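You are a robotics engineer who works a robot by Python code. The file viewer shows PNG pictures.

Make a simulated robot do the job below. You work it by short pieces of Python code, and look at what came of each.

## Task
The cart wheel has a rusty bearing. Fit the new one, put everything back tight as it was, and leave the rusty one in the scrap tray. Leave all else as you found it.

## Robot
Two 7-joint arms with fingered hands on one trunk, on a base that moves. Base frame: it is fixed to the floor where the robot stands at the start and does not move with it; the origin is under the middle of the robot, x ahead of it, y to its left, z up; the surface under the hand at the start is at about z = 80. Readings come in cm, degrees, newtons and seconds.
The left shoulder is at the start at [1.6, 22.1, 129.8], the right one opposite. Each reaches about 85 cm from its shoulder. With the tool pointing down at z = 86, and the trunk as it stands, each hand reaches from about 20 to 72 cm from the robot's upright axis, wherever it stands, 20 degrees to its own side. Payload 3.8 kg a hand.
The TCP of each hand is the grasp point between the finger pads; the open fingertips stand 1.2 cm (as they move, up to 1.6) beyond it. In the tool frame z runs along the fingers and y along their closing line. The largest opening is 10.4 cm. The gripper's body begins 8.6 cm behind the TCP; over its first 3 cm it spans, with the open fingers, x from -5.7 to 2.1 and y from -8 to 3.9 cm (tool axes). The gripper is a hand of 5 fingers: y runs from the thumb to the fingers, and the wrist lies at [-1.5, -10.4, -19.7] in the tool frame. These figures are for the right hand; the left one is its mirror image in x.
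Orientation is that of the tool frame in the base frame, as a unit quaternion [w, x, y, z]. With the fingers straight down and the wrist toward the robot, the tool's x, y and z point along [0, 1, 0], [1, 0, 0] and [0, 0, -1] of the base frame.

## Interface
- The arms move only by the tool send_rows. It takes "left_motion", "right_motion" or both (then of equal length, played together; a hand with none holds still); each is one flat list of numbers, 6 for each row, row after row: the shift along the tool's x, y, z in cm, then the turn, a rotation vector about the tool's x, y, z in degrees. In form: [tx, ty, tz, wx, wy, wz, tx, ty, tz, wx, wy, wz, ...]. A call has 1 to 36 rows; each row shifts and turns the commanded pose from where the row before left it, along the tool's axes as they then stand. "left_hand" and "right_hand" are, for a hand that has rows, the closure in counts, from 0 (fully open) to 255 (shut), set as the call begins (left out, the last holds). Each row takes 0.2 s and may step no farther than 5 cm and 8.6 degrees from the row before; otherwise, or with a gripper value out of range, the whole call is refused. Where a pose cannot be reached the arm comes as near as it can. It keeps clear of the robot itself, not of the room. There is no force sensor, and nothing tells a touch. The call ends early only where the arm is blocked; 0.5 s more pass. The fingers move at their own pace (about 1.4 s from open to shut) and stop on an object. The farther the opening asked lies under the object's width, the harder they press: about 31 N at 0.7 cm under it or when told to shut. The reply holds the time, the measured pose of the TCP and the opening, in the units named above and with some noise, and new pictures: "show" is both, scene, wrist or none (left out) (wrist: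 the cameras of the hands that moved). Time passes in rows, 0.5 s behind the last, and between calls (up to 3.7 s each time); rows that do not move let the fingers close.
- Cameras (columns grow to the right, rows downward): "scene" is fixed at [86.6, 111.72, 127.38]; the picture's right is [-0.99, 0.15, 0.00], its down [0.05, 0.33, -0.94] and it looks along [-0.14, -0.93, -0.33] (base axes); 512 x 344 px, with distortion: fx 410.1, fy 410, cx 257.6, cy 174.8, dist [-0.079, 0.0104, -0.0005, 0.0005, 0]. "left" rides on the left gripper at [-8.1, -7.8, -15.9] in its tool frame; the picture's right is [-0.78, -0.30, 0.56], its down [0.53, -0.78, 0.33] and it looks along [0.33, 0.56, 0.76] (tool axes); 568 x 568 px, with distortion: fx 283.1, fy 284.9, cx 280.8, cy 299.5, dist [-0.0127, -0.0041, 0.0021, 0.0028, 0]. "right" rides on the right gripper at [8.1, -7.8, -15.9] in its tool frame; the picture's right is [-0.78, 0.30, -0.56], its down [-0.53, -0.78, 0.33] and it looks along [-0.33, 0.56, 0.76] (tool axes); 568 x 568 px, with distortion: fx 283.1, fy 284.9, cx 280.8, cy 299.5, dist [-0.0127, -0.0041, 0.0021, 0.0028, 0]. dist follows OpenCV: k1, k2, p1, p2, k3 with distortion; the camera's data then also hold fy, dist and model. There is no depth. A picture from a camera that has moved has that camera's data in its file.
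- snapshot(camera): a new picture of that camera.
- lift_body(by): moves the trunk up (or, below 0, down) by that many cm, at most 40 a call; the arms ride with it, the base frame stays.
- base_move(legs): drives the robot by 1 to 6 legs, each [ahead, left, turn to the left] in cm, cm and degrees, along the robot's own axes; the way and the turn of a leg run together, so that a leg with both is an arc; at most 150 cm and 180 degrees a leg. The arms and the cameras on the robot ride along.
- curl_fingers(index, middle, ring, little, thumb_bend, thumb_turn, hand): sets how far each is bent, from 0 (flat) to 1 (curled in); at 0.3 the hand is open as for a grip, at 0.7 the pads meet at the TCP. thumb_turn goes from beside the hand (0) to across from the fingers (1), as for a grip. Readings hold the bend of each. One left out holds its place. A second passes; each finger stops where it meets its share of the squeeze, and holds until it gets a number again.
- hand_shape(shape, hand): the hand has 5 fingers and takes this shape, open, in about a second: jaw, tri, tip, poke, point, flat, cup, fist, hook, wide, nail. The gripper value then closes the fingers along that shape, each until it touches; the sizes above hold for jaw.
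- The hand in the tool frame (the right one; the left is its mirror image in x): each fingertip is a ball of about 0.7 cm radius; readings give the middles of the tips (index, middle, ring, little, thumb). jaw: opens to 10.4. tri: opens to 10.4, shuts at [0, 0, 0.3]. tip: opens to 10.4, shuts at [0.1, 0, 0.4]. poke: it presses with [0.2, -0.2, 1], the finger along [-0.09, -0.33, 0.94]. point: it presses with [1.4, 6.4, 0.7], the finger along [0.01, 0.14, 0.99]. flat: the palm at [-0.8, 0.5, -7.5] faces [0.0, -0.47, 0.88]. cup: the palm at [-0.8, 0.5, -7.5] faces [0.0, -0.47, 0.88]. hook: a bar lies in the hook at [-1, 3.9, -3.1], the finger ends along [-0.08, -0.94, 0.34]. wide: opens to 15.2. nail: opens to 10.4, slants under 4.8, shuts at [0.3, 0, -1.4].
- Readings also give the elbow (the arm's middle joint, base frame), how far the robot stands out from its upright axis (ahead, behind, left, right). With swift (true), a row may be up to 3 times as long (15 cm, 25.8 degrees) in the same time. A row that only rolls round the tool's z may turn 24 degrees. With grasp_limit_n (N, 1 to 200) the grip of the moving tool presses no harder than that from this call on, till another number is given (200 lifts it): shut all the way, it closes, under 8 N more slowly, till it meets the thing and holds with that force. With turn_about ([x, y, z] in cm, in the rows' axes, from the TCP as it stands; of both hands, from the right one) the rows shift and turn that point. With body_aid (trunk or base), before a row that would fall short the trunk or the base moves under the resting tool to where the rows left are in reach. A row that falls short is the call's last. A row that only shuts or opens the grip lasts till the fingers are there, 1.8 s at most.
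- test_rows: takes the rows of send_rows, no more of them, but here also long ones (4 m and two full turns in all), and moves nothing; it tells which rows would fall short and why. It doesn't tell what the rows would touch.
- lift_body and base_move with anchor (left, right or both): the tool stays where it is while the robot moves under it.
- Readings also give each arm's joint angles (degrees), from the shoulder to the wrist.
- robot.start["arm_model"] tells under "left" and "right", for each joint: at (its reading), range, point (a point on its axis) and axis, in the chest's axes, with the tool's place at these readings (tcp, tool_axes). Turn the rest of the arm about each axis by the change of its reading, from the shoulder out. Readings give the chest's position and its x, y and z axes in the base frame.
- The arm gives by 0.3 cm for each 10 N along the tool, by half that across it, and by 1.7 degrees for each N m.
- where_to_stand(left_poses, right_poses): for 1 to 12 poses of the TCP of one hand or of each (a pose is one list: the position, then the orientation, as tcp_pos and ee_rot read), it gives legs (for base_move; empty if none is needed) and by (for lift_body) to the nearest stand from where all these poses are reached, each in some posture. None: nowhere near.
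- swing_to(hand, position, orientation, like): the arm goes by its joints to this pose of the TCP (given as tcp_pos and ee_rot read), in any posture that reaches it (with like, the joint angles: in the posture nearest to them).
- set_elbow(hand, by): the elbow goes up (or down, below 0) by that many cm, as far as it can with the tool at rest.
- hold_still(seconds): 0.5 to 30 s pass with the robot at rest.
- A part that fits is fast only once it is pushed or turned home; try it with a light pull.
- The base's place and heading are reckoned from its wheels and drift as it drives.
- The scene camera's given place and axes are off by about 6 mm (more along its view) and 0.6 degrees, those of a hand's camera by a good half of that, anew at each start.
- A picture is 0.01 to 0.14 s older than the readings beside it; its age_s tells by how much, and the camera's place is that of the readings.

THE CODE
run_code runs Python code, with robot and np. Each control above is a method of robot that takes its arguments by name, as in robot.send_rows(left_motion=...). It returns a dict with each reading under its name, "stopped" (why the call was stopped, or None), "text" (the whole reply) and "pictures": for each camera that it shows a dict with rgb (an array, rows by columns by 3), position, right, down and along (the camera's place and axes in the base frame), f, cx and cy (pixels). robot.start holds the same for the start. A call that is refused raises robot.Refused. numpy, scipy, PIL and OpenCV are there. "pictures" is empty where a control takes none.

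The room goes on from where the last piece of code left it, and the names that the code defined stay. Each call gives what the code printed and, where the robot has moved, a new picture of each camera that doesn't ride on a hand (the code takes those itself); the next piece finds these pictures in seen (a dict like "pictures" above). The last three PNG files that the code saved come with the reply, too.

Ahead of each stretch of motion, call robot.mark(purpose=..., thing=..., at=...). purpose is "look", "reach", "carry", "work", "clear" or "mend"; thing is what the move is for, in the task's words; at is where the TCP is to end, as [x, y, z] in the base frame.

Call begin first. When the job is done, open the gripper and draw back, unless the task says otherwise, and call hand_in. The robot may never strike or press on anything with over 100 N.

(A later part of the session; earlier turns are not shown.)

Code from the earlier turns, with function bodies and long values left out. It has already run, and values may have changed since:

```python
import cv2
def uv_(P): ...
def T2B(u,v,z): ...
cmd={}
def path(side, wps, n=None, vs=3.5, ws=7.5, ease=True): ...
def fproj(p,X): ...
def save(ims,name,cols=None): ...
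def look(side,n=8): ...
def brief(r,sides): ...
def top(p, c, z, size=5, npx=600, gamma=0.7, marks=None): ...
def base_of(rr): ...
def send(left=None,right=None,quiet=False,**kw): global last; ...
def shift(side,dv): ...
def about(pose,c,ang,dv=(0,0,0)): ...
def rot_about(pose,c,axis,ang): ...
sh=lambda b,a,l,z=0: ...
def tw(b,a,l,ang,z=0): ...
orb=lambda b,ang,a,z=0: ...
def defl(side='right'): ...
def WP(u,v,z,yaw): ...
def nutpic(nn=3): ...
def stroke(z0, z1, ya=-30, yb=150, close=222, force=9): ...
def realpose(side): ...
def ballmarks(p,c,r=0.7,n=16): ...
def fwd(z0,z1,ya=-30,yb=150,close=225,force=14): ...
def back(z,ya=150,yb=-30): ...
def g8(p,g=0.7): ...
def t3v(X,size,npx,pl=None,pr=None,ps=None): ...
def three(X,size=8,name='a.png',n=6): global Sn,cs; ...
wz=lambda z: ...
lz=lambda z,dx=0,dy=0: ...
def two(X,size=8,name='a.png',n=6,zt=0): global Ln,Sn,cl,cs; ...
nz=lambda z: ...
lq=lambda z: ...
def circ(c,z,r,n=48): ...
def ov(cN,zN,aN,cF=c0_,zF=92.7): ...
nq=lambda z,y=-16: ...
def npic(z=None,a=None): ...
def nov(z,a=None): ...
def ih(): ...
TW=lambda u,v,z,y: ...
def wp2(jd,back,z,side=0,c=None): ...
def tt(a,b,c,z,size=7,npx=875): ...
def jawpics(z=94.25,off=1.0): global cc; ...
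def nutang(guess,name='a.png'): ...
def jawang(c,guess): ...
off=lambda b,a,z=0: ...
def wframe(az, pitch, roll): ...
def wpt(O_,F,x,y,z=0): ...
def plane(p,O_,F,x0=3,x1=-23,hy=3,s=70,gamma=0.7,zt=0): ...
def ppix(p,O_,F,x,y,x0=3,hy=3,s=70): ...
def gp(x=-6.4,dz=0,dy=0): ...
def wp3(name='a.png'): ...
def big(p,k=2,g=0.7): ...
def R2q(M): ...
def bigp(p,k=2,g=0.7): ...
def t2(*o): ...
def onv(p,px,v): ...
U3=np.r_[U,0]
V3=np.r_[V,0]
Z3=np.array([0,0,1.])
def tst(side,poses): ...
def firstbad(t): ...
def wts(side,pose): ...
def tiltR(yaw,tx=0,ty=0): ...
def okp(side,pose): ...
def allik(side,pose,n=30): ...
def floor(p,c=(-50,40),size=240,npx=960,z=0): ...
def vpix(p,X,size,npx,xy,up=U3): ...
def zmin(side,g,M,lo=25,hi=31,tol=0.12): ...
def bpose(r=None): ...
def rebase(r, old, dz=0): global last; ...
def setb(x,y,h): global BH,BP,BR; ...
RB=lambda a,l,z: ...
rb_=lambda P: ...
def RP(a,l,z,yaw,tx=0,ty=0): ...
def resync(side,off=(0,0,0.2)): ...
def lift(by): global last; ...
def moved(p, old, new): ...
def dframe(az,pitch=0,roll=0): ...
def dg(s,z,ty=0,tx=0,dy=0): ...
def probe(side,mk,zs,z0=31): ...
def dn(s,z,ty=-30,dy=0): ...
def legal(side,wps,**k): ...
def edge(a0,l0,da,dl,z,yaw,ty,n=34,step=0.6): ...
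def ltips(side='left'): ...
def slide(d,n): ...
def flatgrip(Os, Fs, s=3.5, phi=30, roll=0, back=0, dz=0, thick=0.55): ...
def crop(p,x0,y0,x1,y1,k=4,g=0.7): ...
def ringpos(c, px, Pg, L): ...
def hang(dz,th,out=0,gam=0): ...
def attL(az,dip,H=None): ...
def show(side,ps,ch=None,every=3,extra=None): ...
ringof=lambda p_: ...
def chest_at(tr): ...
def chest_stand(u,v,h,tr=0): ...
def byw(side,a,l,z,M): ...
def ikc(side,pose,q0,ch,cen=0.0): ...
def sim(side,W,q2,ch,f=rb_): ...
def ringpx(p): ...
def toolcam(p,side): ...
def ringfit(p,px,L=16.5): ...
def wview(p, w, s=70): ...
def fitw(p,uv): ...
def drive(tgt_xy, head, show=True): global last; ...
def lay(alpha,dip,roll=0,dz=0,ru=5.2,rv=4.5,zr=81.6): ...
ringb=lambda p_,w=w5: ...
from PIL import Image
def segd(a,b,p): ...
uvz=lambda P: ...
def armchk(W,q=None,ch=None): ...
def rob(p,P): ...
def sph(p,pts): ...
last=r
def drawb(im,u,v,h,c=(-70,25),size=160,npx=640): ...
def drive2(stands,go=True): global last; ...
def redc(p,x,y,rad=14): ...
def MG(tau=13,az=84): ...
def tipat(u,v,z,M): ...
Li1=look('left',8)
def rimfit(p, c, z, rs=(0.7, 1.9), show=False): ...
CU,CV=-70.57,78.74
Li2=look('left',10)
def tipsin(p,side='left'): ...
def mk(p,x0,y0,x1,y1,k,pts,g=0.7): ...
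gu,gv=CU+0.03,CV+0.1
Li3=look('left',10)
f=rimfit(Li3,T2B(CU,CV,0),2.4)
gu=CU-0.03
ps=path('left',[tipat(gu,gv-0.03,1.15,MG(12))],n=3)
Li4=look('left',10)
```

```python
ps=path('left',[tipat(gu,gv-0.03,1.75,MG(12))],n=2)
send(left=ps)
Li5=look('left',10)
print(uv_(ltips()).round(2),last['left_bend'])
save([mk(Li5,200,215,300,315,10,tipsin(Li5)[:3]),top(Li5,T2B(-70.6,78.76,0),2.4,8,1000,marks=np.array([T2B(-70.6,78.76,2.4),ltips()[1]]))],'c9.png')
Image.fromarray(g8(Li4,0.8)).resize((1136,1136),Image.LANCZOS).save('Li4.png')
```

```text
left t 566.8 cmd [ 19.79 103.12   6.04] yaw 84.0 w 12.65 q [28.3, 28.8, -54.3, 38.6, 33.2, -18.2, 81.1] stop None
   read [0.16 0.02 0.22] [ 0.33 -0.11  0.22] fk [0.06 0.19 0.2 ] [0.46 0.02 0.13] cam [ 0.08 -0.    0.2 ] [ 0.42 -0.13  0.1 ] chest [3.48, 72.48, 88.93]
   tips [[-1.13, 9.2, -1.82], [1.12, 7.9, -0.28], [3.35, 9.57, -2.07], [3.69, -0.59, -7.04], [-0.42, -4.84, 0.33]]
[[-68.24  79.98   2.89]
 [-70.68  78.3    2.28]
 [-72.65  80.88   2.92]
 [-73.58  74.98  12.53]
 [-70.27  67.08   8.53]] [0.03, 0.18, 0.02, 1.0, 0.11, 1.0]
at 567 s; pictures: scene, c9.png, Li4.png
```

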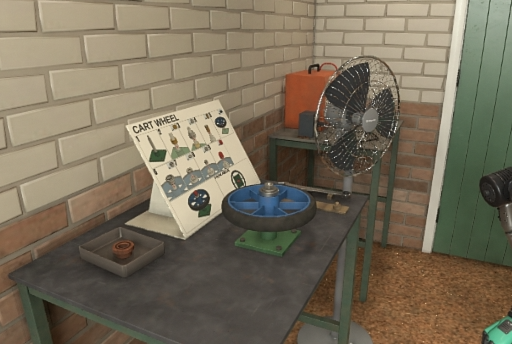

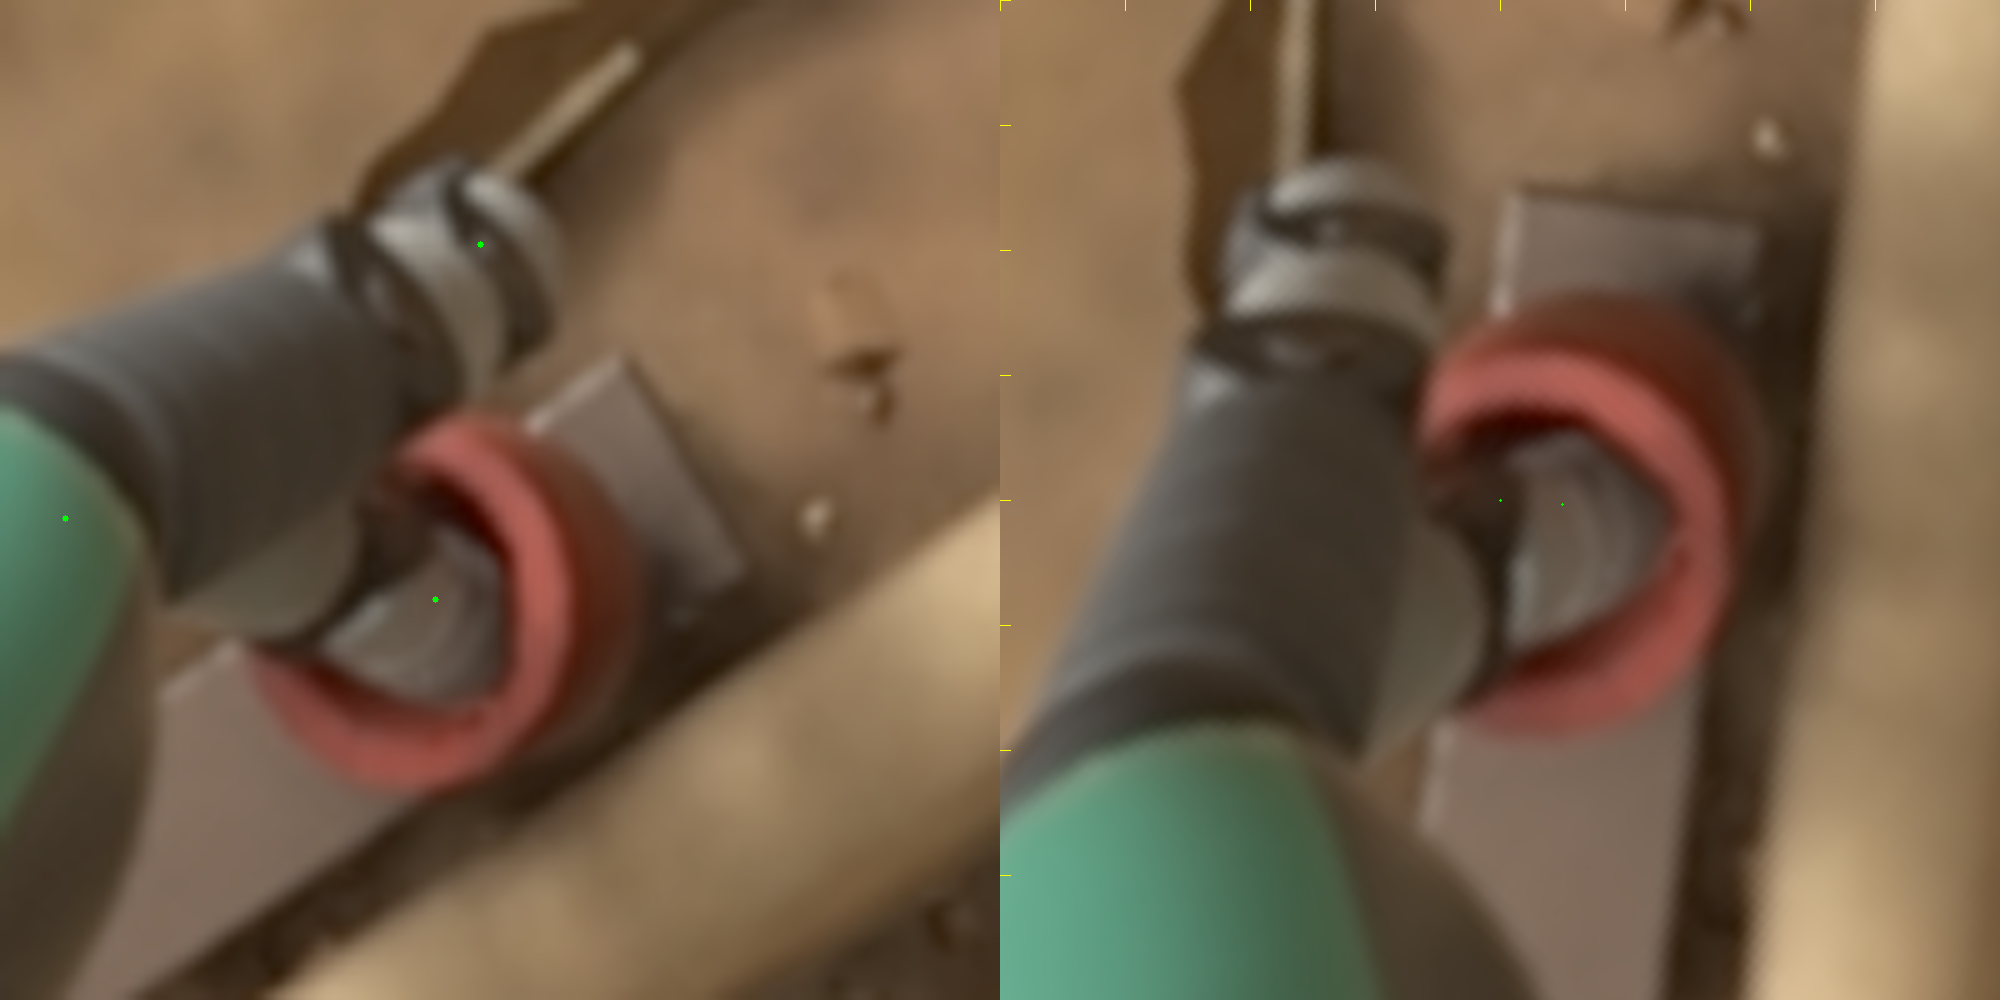

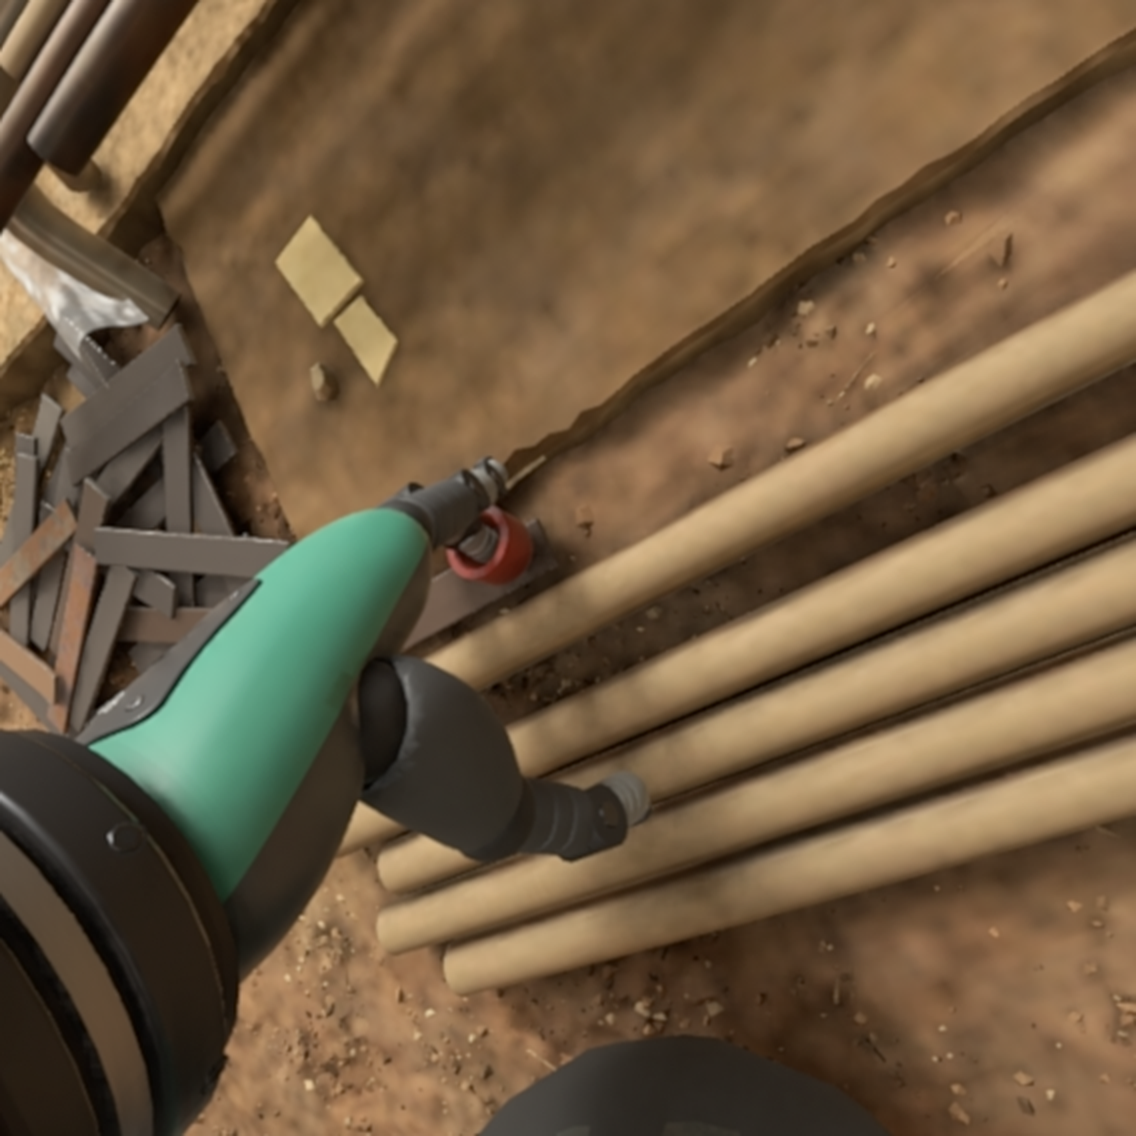

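```python
p_,M_=cmd['left']
ps=path('left',[(p_-0.2*U3+0.25*V3-0.62*Z3,M_)],n=3)
send(left=ps,grasp_limit_n=10)
Li6=look('left',10)
print(uv_(ltips()).round(2),last['left_bend'])
save([mk(Li6,200,215,300,315,10,tipsin(Li6)[:3]),top(Li6,T2B(-70.6,78.76,0),2.4,8,1000,marks=np.array([T2B(-70.6,78.76,2.4),ltips()[1]]))],'c7.png')
```

```text
left t 568.0 cmd [ 19.77 103.44   5.42] yaw 84.0 w 13.77 q [30.3, 25.4, -53.8, 31.1, 31.2, -14.8, 82.6] stop None
   read [0.86 0.73 0.2 ] [ 2.25 -1.8   1.62] fk [1.01 0.73 0.18] [ 2.22 -1.86  1.73] cam [0.83 0.38 0.03] [ 2.19 -1.85  1.8 ] chest [3.47, 72.24, 89.04]
   tips [[-1.0, 9.62, -2.41], [0.94, 7.46, -0.04], [3.35, 9.57, -2.07], [3.69, -0.59, -7.04], [0.34, -5.4, 0.33]]
[[-68.38  81.9    2.84]
 [-70.54  79.     1.85]
 [-72.73  82.     2.57]
 [-73.55  75.67  11.91]
 [-70.77  67.62   7.89]] [0.0, 0.21, 0.02, 1.0, 0.33, 1.0]
at 568 s; pictures: scene, c7.png
```

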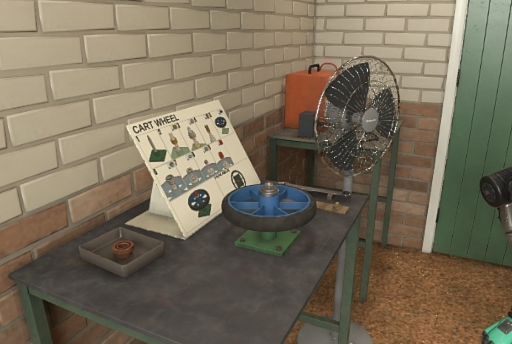

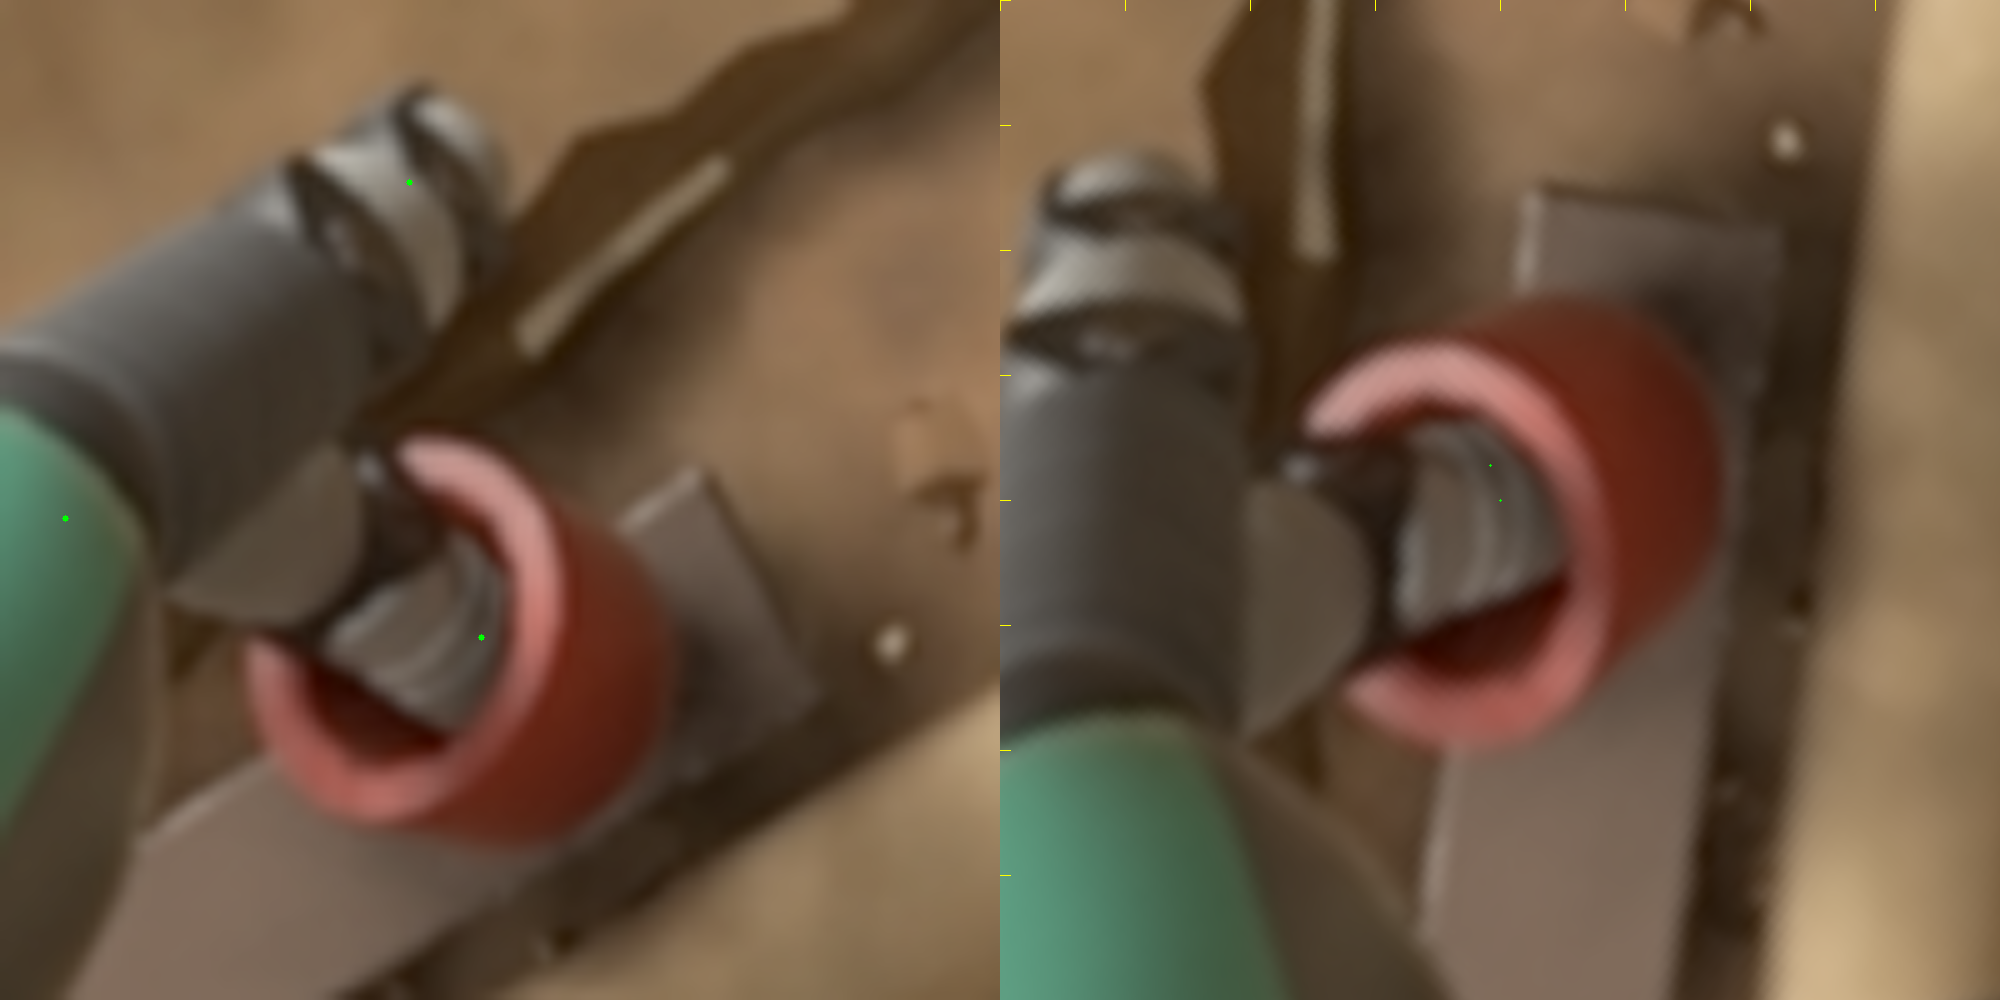

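```python
p_,M_=cmd['left']
ps=[(p_+0.3*Z3+0.1*V3,M_),(p_+0.7*Z3+0.25*V3,M_),(p_+1.4*Z3+0.3*V3,M_),(p_+2.3*Z3+0.3*V3,M_),(p_+3.0*Z3+0.3*V3,M_)]
send(left=ps)
Li7=look('left',10)
print(uv_(ltips()).round(2),last['left_bend'])
save([mk(Li7,200,215,300,315,10,tipsin(Li7)[:3]),top(Li7,T2B(-70.6,78.76,0),2.4,8,1000,marks=np.array([T2B(-70.6,78.76,2.4),ltips()[1]]))],'c8.png')
```

```text
left t 569.8 cmd [ 19.94 103.69   8.42] yaw 84.0 w 13.87 q [24.2, 36.4, -53.3, 52.7, 28.0, -23.5, 89.0] stop None
   read [ 0.1  -0.01  0.29] [ 0.48 -0.05  0.18] fk [0.1  0.11 0.45] [ 0.48 -0.    0.27] cam [ 0.02 -0.06  0.39] [ 0.32 -0.05  0.14] chest [3.42, 72.33, 89.02]
   tips [[-1.18, 9.66, -2.47], [1.16, 8.06, -0.26], [3.35, 9.57, -2.07], [3.69, -0.59, -7.04], [0.52, -5.3, 0.35]]
[[-68.33  81.18   5.74]
 [-70.92  78.9    4.73]
 [-72.86  81.35   5.46]
 [-73.78  75.47  15.08]
 [-71.45  67.26  11.33]] [0.0, 0.17, 0.02, 1.0, 0.33, 1.0]
at 570 s; pictures: scene, c8.png
```

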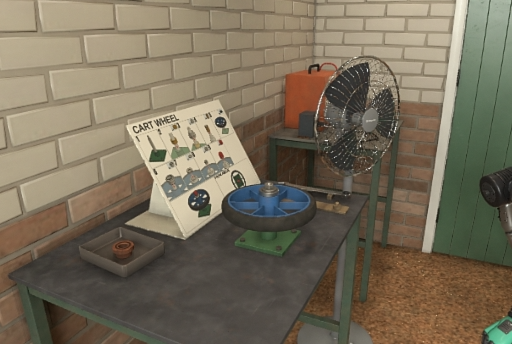

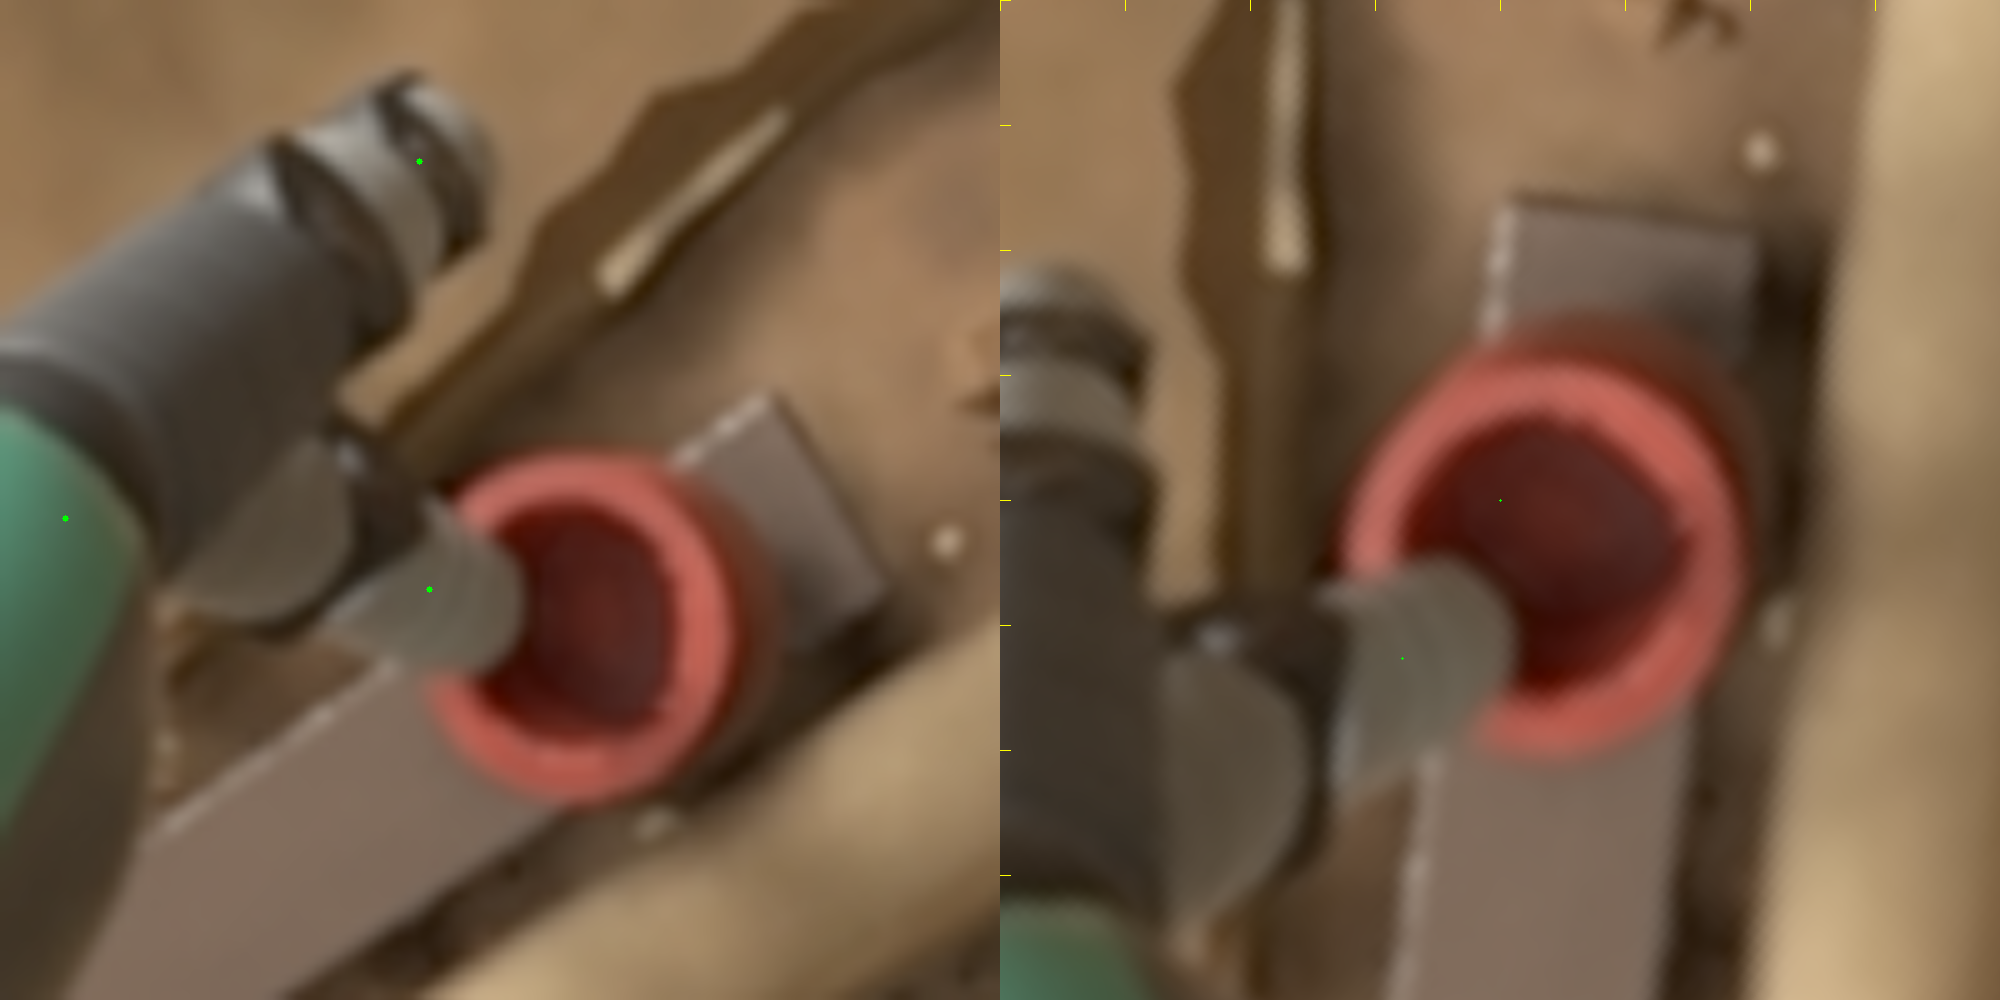

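```python
f=rimfit(Li7,T2B(-71.05,78.42,0),2.4);print(f)
CU,CV=f[2,:2]
r=robot.curl_fingers(middle=0.6,hand='left');last=r;print(r['left_bend'],r['left_fingertips'])
T=np.array(r['left_fingertips']);MID=(T[0]+T[2])/2
def midat(u,v,z,M,mid=None): return (T2B(u,v,z)-M@(MID if mid is None else mid),M)
MB=MG(6.5);dd=np.array([np.cos(np.radians(84)),np.sin(np.radians(84))])
g=np.array([CU,CV])+1.15*dd-[0.05,0]
for z in (3.6,2.5,1.6,1.2):
    p_=midat(*g,z,MB);q,pts,e=ikc('left',p_,np.array(last['left_joint angles']),base_of(last));print(z,q.round(0),round(e,2),uv_(T@MB.T+p_[0]).round(1).tolist())
print(tst('left',[midat(*g,z,MB) for z in (4.5,3.6,2.5,1.6)]))
```

```text
[[-71.063  78.497   1.125   0.398]
 [-71.046  78.378   1.552   0.448]
 [-71.062  78.463   1.339   0.487]]
[0.0, 0.31, 0.02, 1.0, 0.33, 1.0] [[-1.18, 9.66, -2.47], [1.23, 5.74, 0.48], [3.35, 9.57, -2.07], [3.69, -0.59, -7.04], [0.56, -5.25, 0.26]]
3.6 [ 28.  33. -57.  43.  52. -21.  67.] 0.0 [[-68.7, 79.5, 3.7], [-71.6, 74.9, 3.8], [-73.3, 79.7, 3.5], [-74.1, 74.8, 13.6], [-71.9, 66.4, 10.8]]
2.5 [ 29.  29. -53.  35.  57. -19.  56.] 0.01 [[-68.7, 79.5, 2.6], [-71.6, 74.9, 2.7], [-73.3, 79.7, 2.4], [-74.1, 74.8, 12.5], [-71.9, 66.4, 9.7]]
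1.6 [ 30.  23. -45.  26.  62. -19.  42.] 0.01 [[-68.7, 79.5, 1.7], [-71.6, 74.9, 1.8], [-73.3, 79.7, 1.5], [-74.1, 74.8, 11.6], [-71.9, 66.4, 8.8]]
1.2 [ 32.  19. -38.  20.  65. -19.  32.] 0.02 [[-68.7, 79.5, 1.3], [-71.6, 74.9, 1.4], [-73.3, 79.7, 1.1], [-74.1, 74.8, 11.2], [-71.9, 66.4, 8.4]]
every row is in reach
at 571 s; pictures: scene
```

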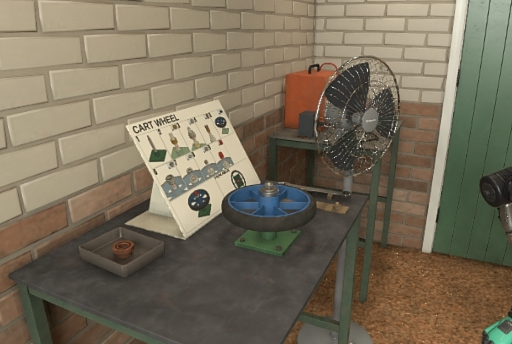

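```python
ps=path('left',[midat(*g,4.6,MG(9)),midat(*g,3.4,MB)],n=5)
send(left=ps)
Li8=look('left',10)
print(uv_(ltips()).round(2),last['left_bend']);f=rimfit(Li8,T2B(CU,CV,0),2.4);print(f)
def two_(p,nm,z=2.4):
    t=ltips();save([mk(p,200,215,320,335,8,tipsin(p)[:3]),top(p,T2B(CU,CV,0),z,8,960,marks=np.array([T2B(CU,CV,z),t[0],t[2]]))],nm)
two_(Li8,'c9.png')
```

```text
left t 572.7 cmd [ 18.94 102.82   7.53] yaw 84.0 w 13.74 q [29.3, 34.3, -60.6, 44.3, 51.8, -19.7, 70.5] stop None
   read [0.21 0.28 0.4 ] [ 0.22 -0.07  0.11] fk [0.09 0.02 0.33] [ 0.15 -0.14  0.13] cam [0.09 0.02 0.27] [ 0.1  -0.17  0.12] chest [3.42, 72.33, 89.03]
   tips [[-1.18, 9.66, -2.47], [1.05, 2.62, 0.57], [3.35, 9.57, -2.07], [3.69, -0.59, -7.04], [0.78, -5.09, 0.3]]
[[-68.68  79.66   3.86]
 [-71.66  72.5    5.77]
 [-73.22  79.81   3.6 ]
 [-74.08  74.89  13.75]
 [-72.01  66.58  10.71]] [0.0, 0.55, 0.02, 1.0, 0.32, 1.0]
[[-71.011  78.067   0.839   0.324]
 [-71.096  78.129   1.357   0.237]
 [-71.033  78.032   1.041   0.393]]
at 573 s; pictures: scene, c9.png
```

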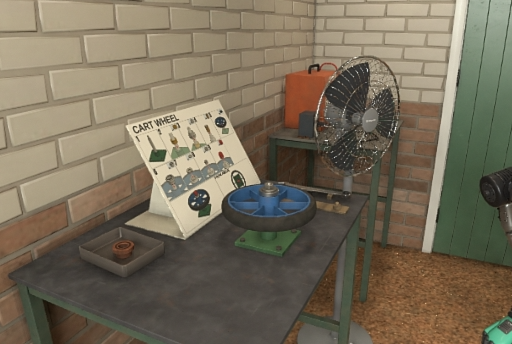

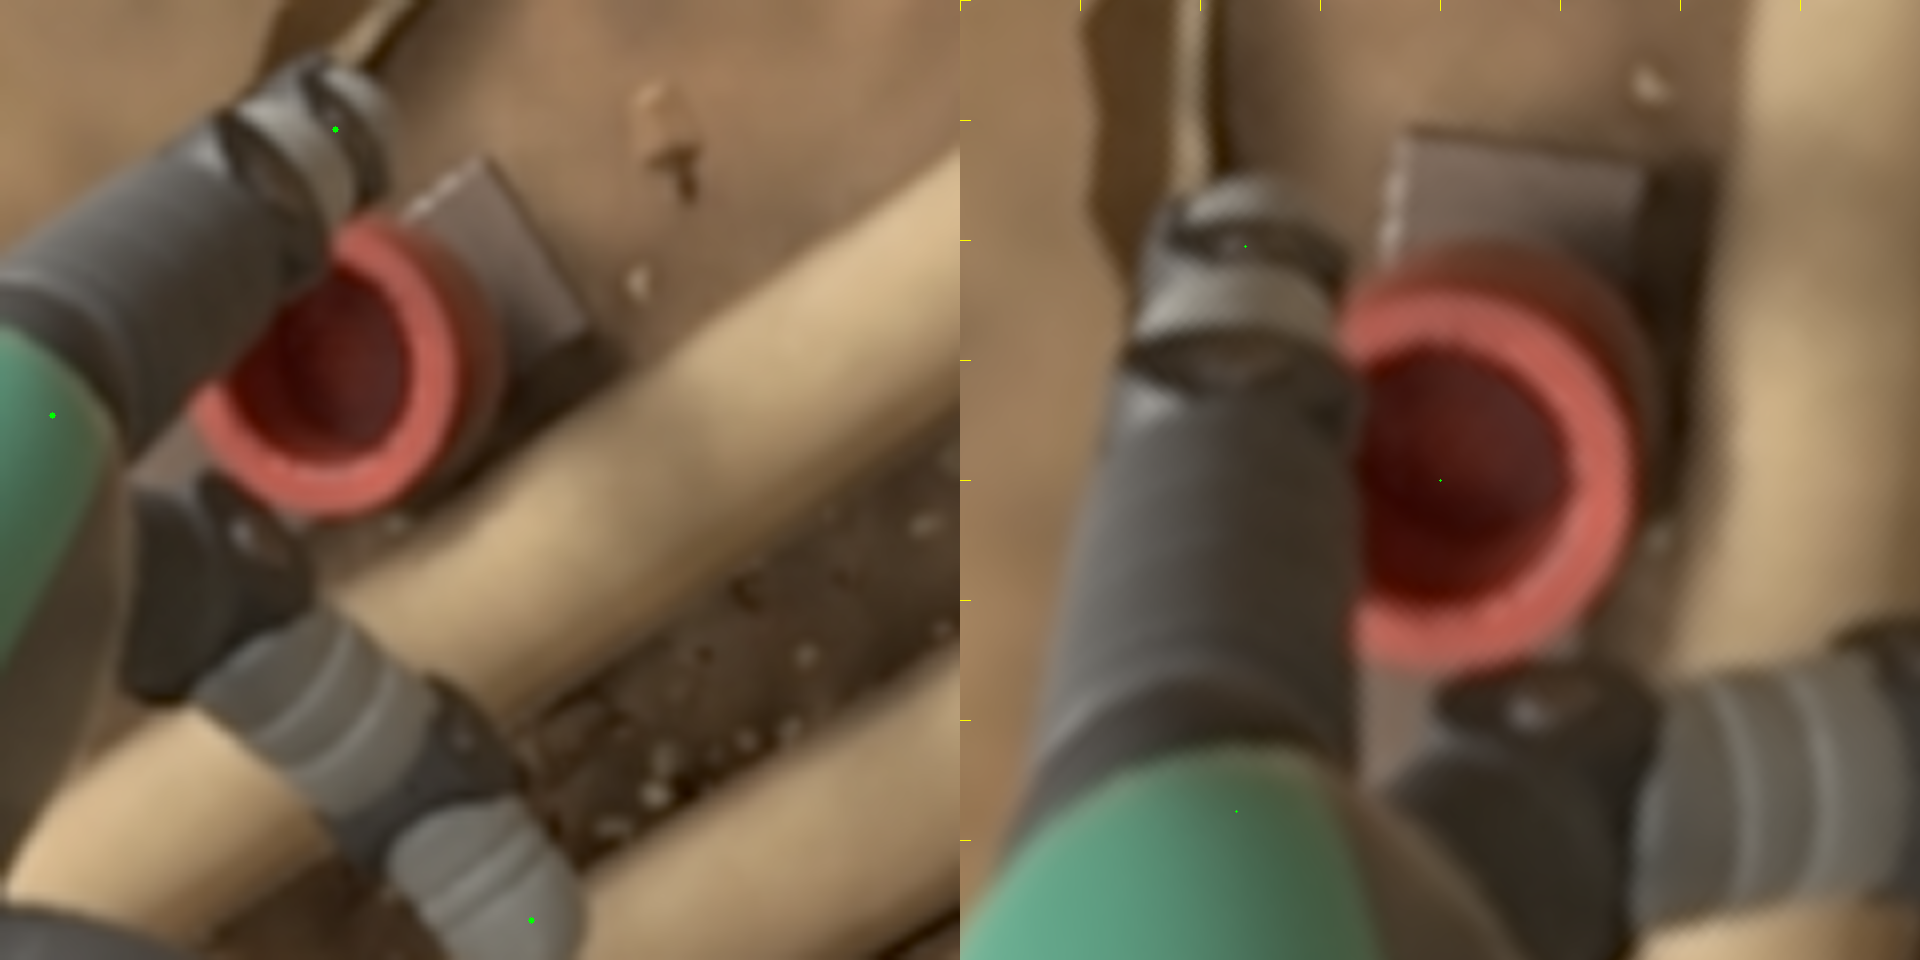

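```python
p_,M_=cmd['left']
ps=path('left',[(p_-1.85*Z3-0.2*V3-0.03*U3,M_)],n=4)
send(left=ps)
Li9=look('left',10)
print(uv_(ltips()).round(2),last['left_bend'])
two_(Li9,'c7.png')
```

```text
left t 574.1 cmd [ 18.8  102.67   5.68] yaw 84.0 w 13.31 q [32.2, 27.7, -61.2, 31.5, 65.1, -16.4, 55.1] stop None
   read [-0.04  0.06  0.38] [ 0.22 -0.07  0.11] fk [-0.04  0.13  0.43] [ 0.22 -0.15  0.14] cam [-0.11  0.04  0.41] [ 0.15 -0.11  0.02] chest [3.42, 72.33, 89.03]
   tips [[-1.18, 9.66, -2.47], [1.12, 1.96, 0.39], [3.35, 9.57, -2.07], [3.69, -0.59, -7.04], [0.6, -4.66, 0.42]]
[[-68.86  79.34   2.12]
 [-71.96  71.79   4.58]
 [-73.4   79.5    1.86]
 [-74.25  74.58  12.01]
 [-71.99  66.51   8.62]] [0.0, 0.6, 0.02, 1.0, 0.33, 1.0]
at 574 s; pictures: scene, c7.png
```

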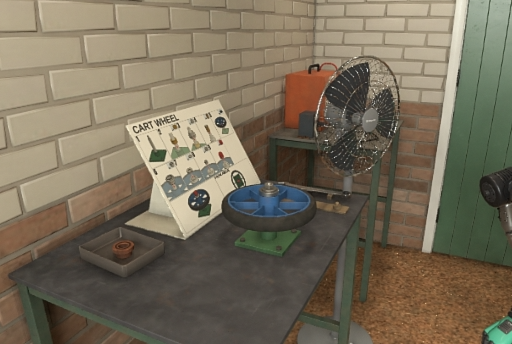

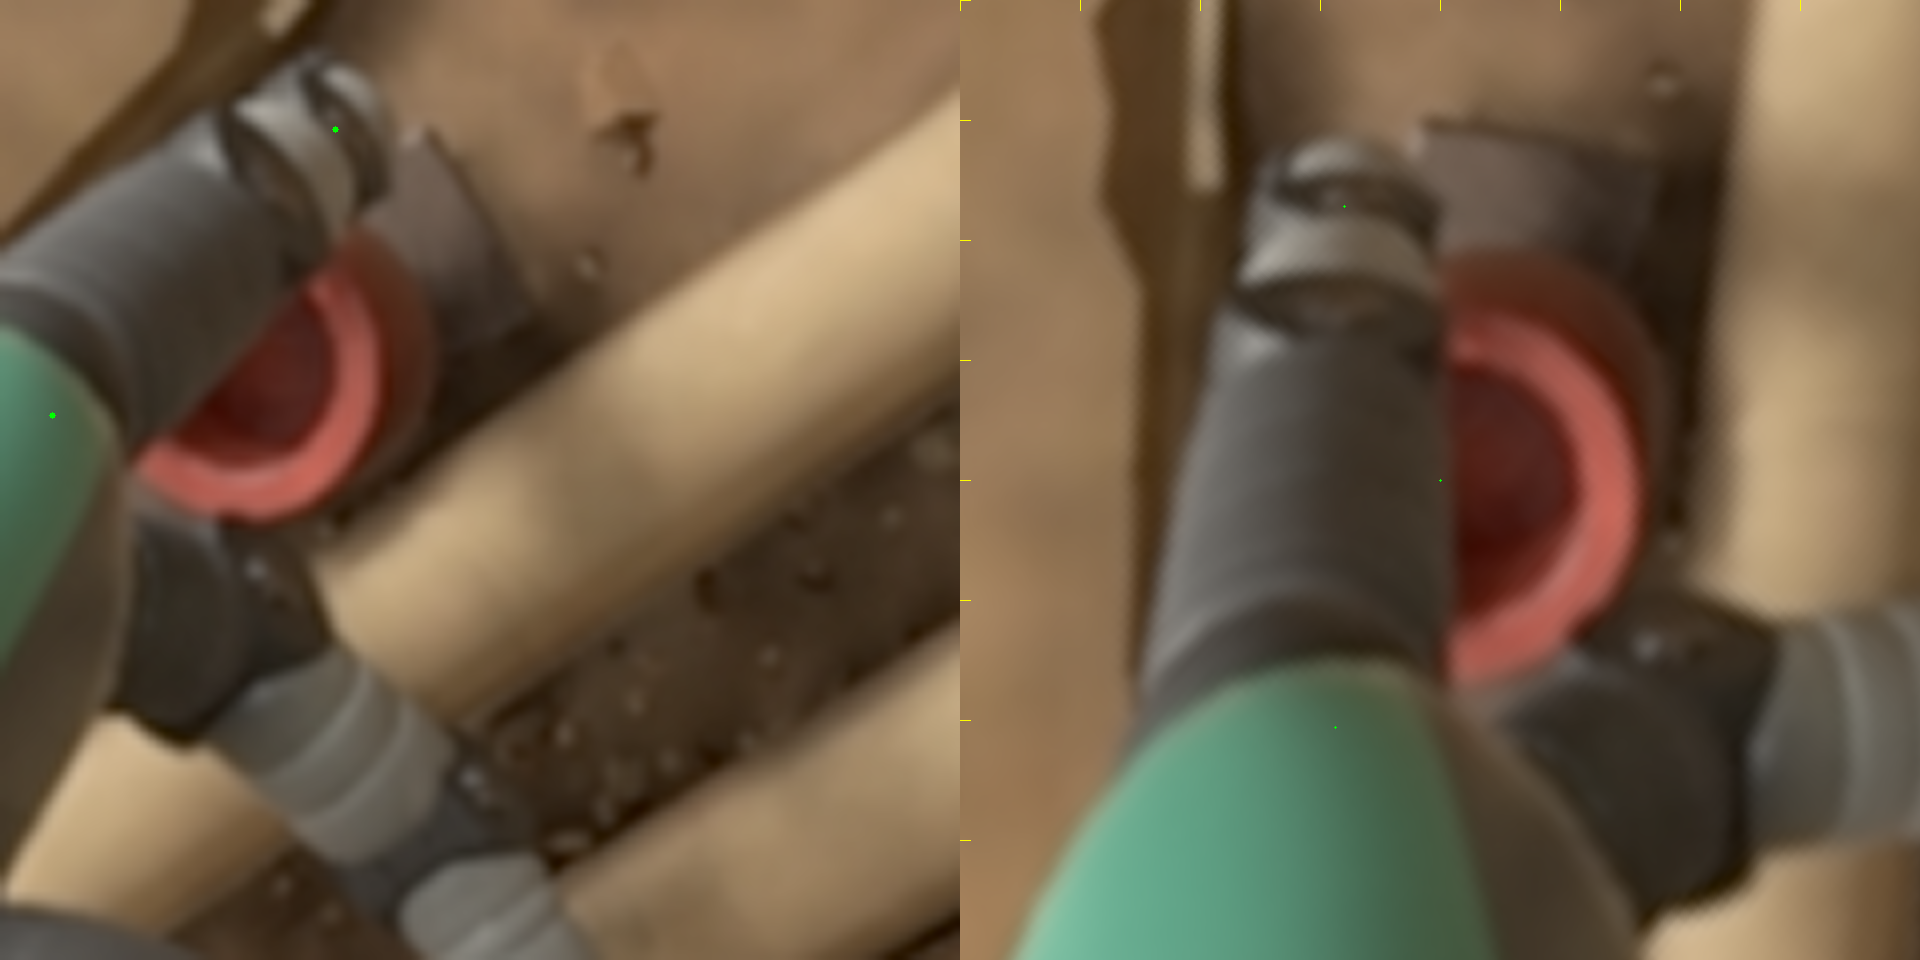

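```python
p_,M_=cmd['left']
send(left=[(p_-0.32*Z3,M_)])
print(uv_(ltips()).round(2))
r=robot.curl_fingers(index=0.12,ring=0.12,hand='left');last=r;print(r['left_bend'],r['left_fingertips'])
Lj0=look('left',10)
print(uv_(ltips()).round(2));brief(r,['left'])
two_(Lj0,'c8.png')
```

```text
left t 575.6 cmd [ 18.8  102.67   5.36] yaw 84.0 w 12.47 q [32.9, 25.9, -60.3, 27.8, 69.8, -16.0, 48.9] stop None
   read [0.08 0.37 0.31] [ 0.22 -0.07  0.11] fk [-0.01  0.3   0.44] [ 0.3  -0.14  0.13] cam [-0.15  0.23  0.38] [ 0.28 -0.13  0.2 ] chest [3.42, 72.33, 89.03]
   tips [[-1.18, 9.66, -2.47], [1.12, 1.96, 0.39], [3.35, 9.57, -2.07], [3.69, -0.59, -7.04], [0.36, -3.79, 0.42]]
[[-69.01  79.52   1.79]
 [-72.09  71.95   4.24]
 [-73.55  79.67   1.53]
 [-74.38  74.73  11.68]
 [-71.79  67.33   7.73]]
[0.09, 0.6, 0.13, 1.0, 0.49, 1.0] [[-0.97, 8.62, -1.43], [1.12, 1.96, 0.39], [3.08, 8.32, -1.05], [3.69, -0.59, -7.04], [0.25, -3.06, 0.3]]
[[-69.25  78.29   1.54]
 [-71.99  72.15   4.15]
 [-73.32  78.24   1.42]
 [-74.29  74.9   11.6 ]
 [-71.53  68.15   7.28]]
left t 577.0 cmd [ 18.8  102.67   5.36] yaw 84.0 w 10.32 q [33.1, 25.6, -60.1, 27.1, 70.2, -15.8, 48.1] stop None
   read [0.14 0.49 0.26] [ 0.37 -0.28  0.01] fk [0.15 0.45 0.4 ] [ 0.49 -0.35  0.06] cam [0.06 0.32 0.28] [ 0.36 -0.32  0.03] chest [3.42, 72.33, 89.03]
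   tips [[-0.97, 8.62, -1.43], [1.12, 1.96, 0.39], [3.08, 8.32, -1.05], [3.69, -0.59, -7.04], [0.25, -3.06, 0.3]]
at 577 s; pictures: scene, c8.png
```

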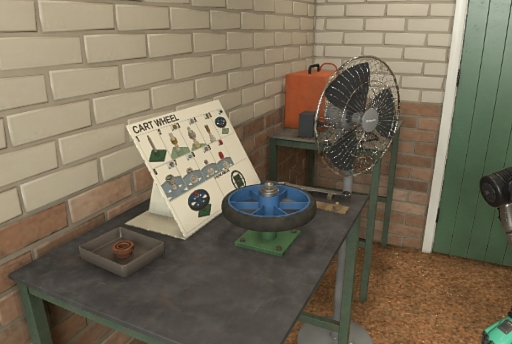

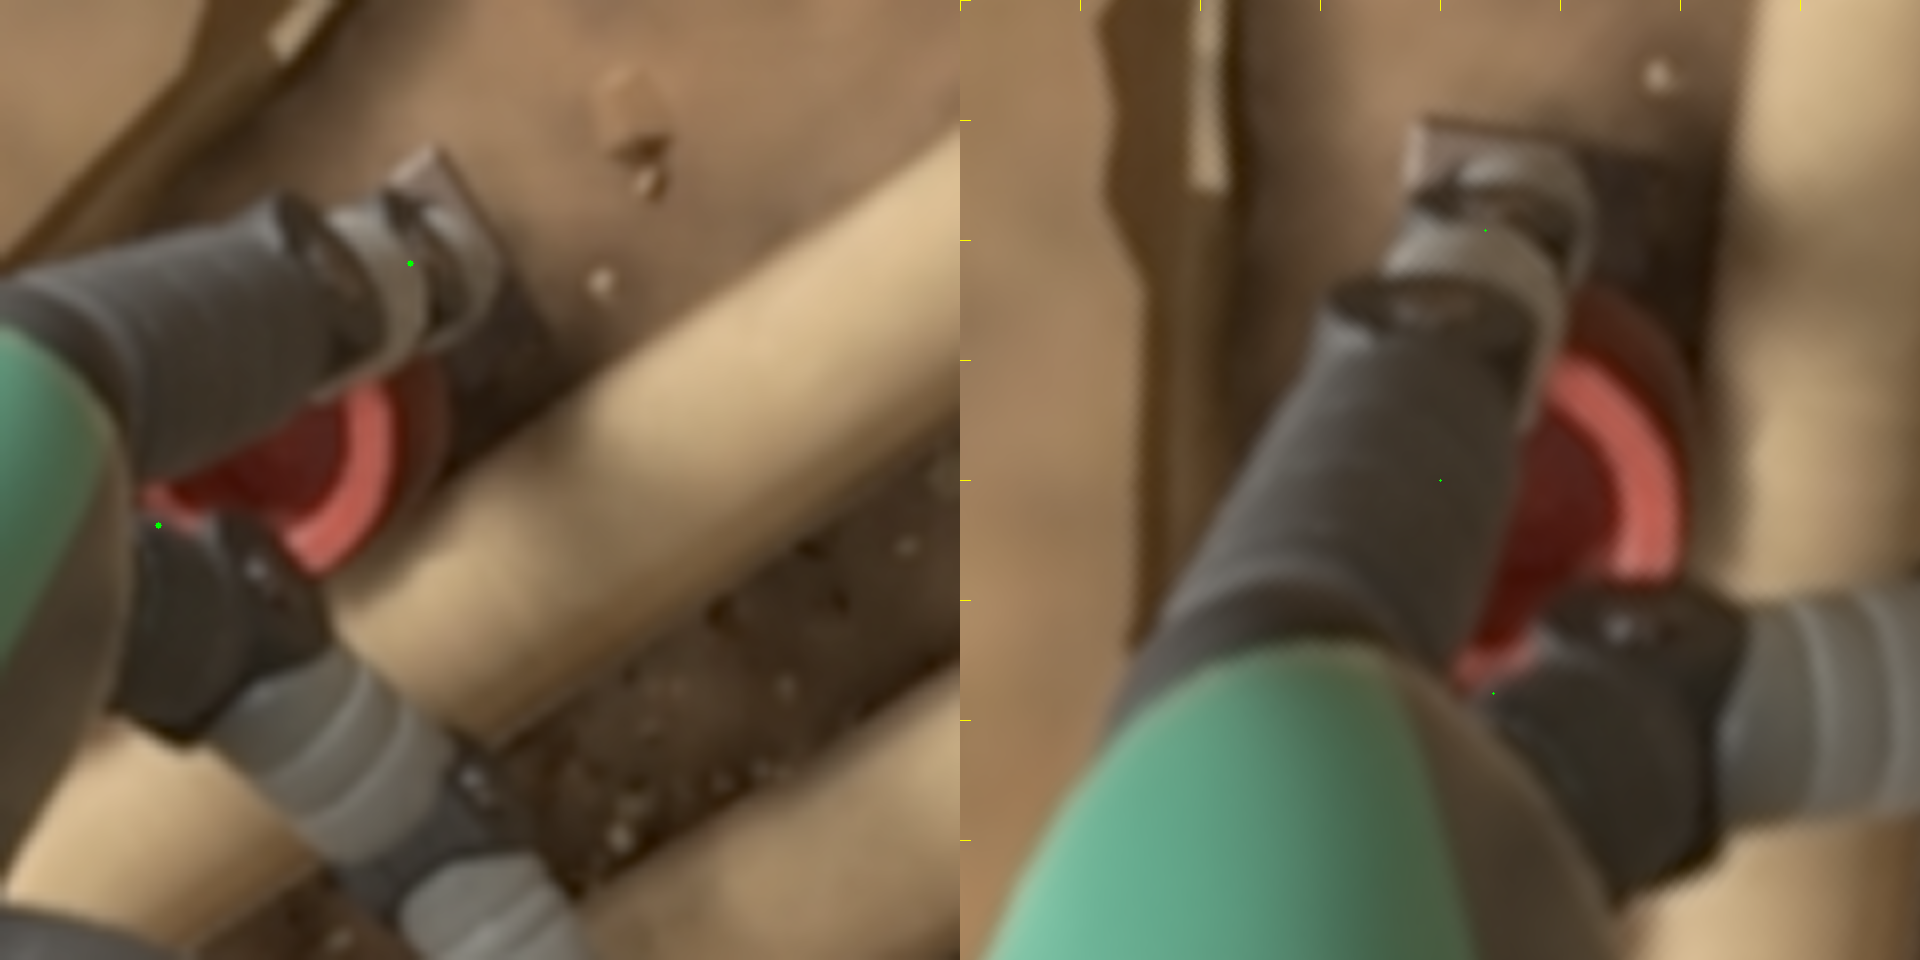

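```python
p_,M_=cmd['left']
ps=[(p_+0.25*Z3+0.25*V3,M_),(p_+0.7*Z3+0.6*V3,M_),(p_+1.2*Z3+0.9*V3,M_),(p_+1.5*Z3+1.0*V3,M_)]
send(left=ps)
Lj1=look('left',10)
print(uv_(ltips()).round(2),last['left_bend'])
two_(Lj1,'c9.png',z=3.8)
```

```text
left t 578.7 cmd [ 19.36 103.5    6.86] yaw 84.0 w 10.12 q [31.2, 31.6, -61.2, 37.5, 61.0, -18.1, 60.5] stop None
   read [-0.15  0.19  0.19] [ 0.19 -0.14  0.24] fk [-0.18  0.1   0.21] [0.2  0.01 0.14] cam [-0.08  0.09  0.25] [ 0.07 -0.15  0.13] chest [3.42, 72.32, 89.02]
   tips [[-1.1, 8.35, -1.23], [1.12, 1.96, 0.39], [2.98, 8.52, -1.33], [3.69, -0.59, -7.04], [0.25, -3.06, 0.3]]
[[-69.18  78.59   2.95]
 [-72.01  72.81   5.58]
 [-73.22  79.2    2.92]
 [-74.31  75.61  13.01]
 [-71.54  68.84   8.74]] [0.1, 0.6, 0.1, 1.0, 0.47, 1.0]
at 579 s; pictures: scene, c9.png
```

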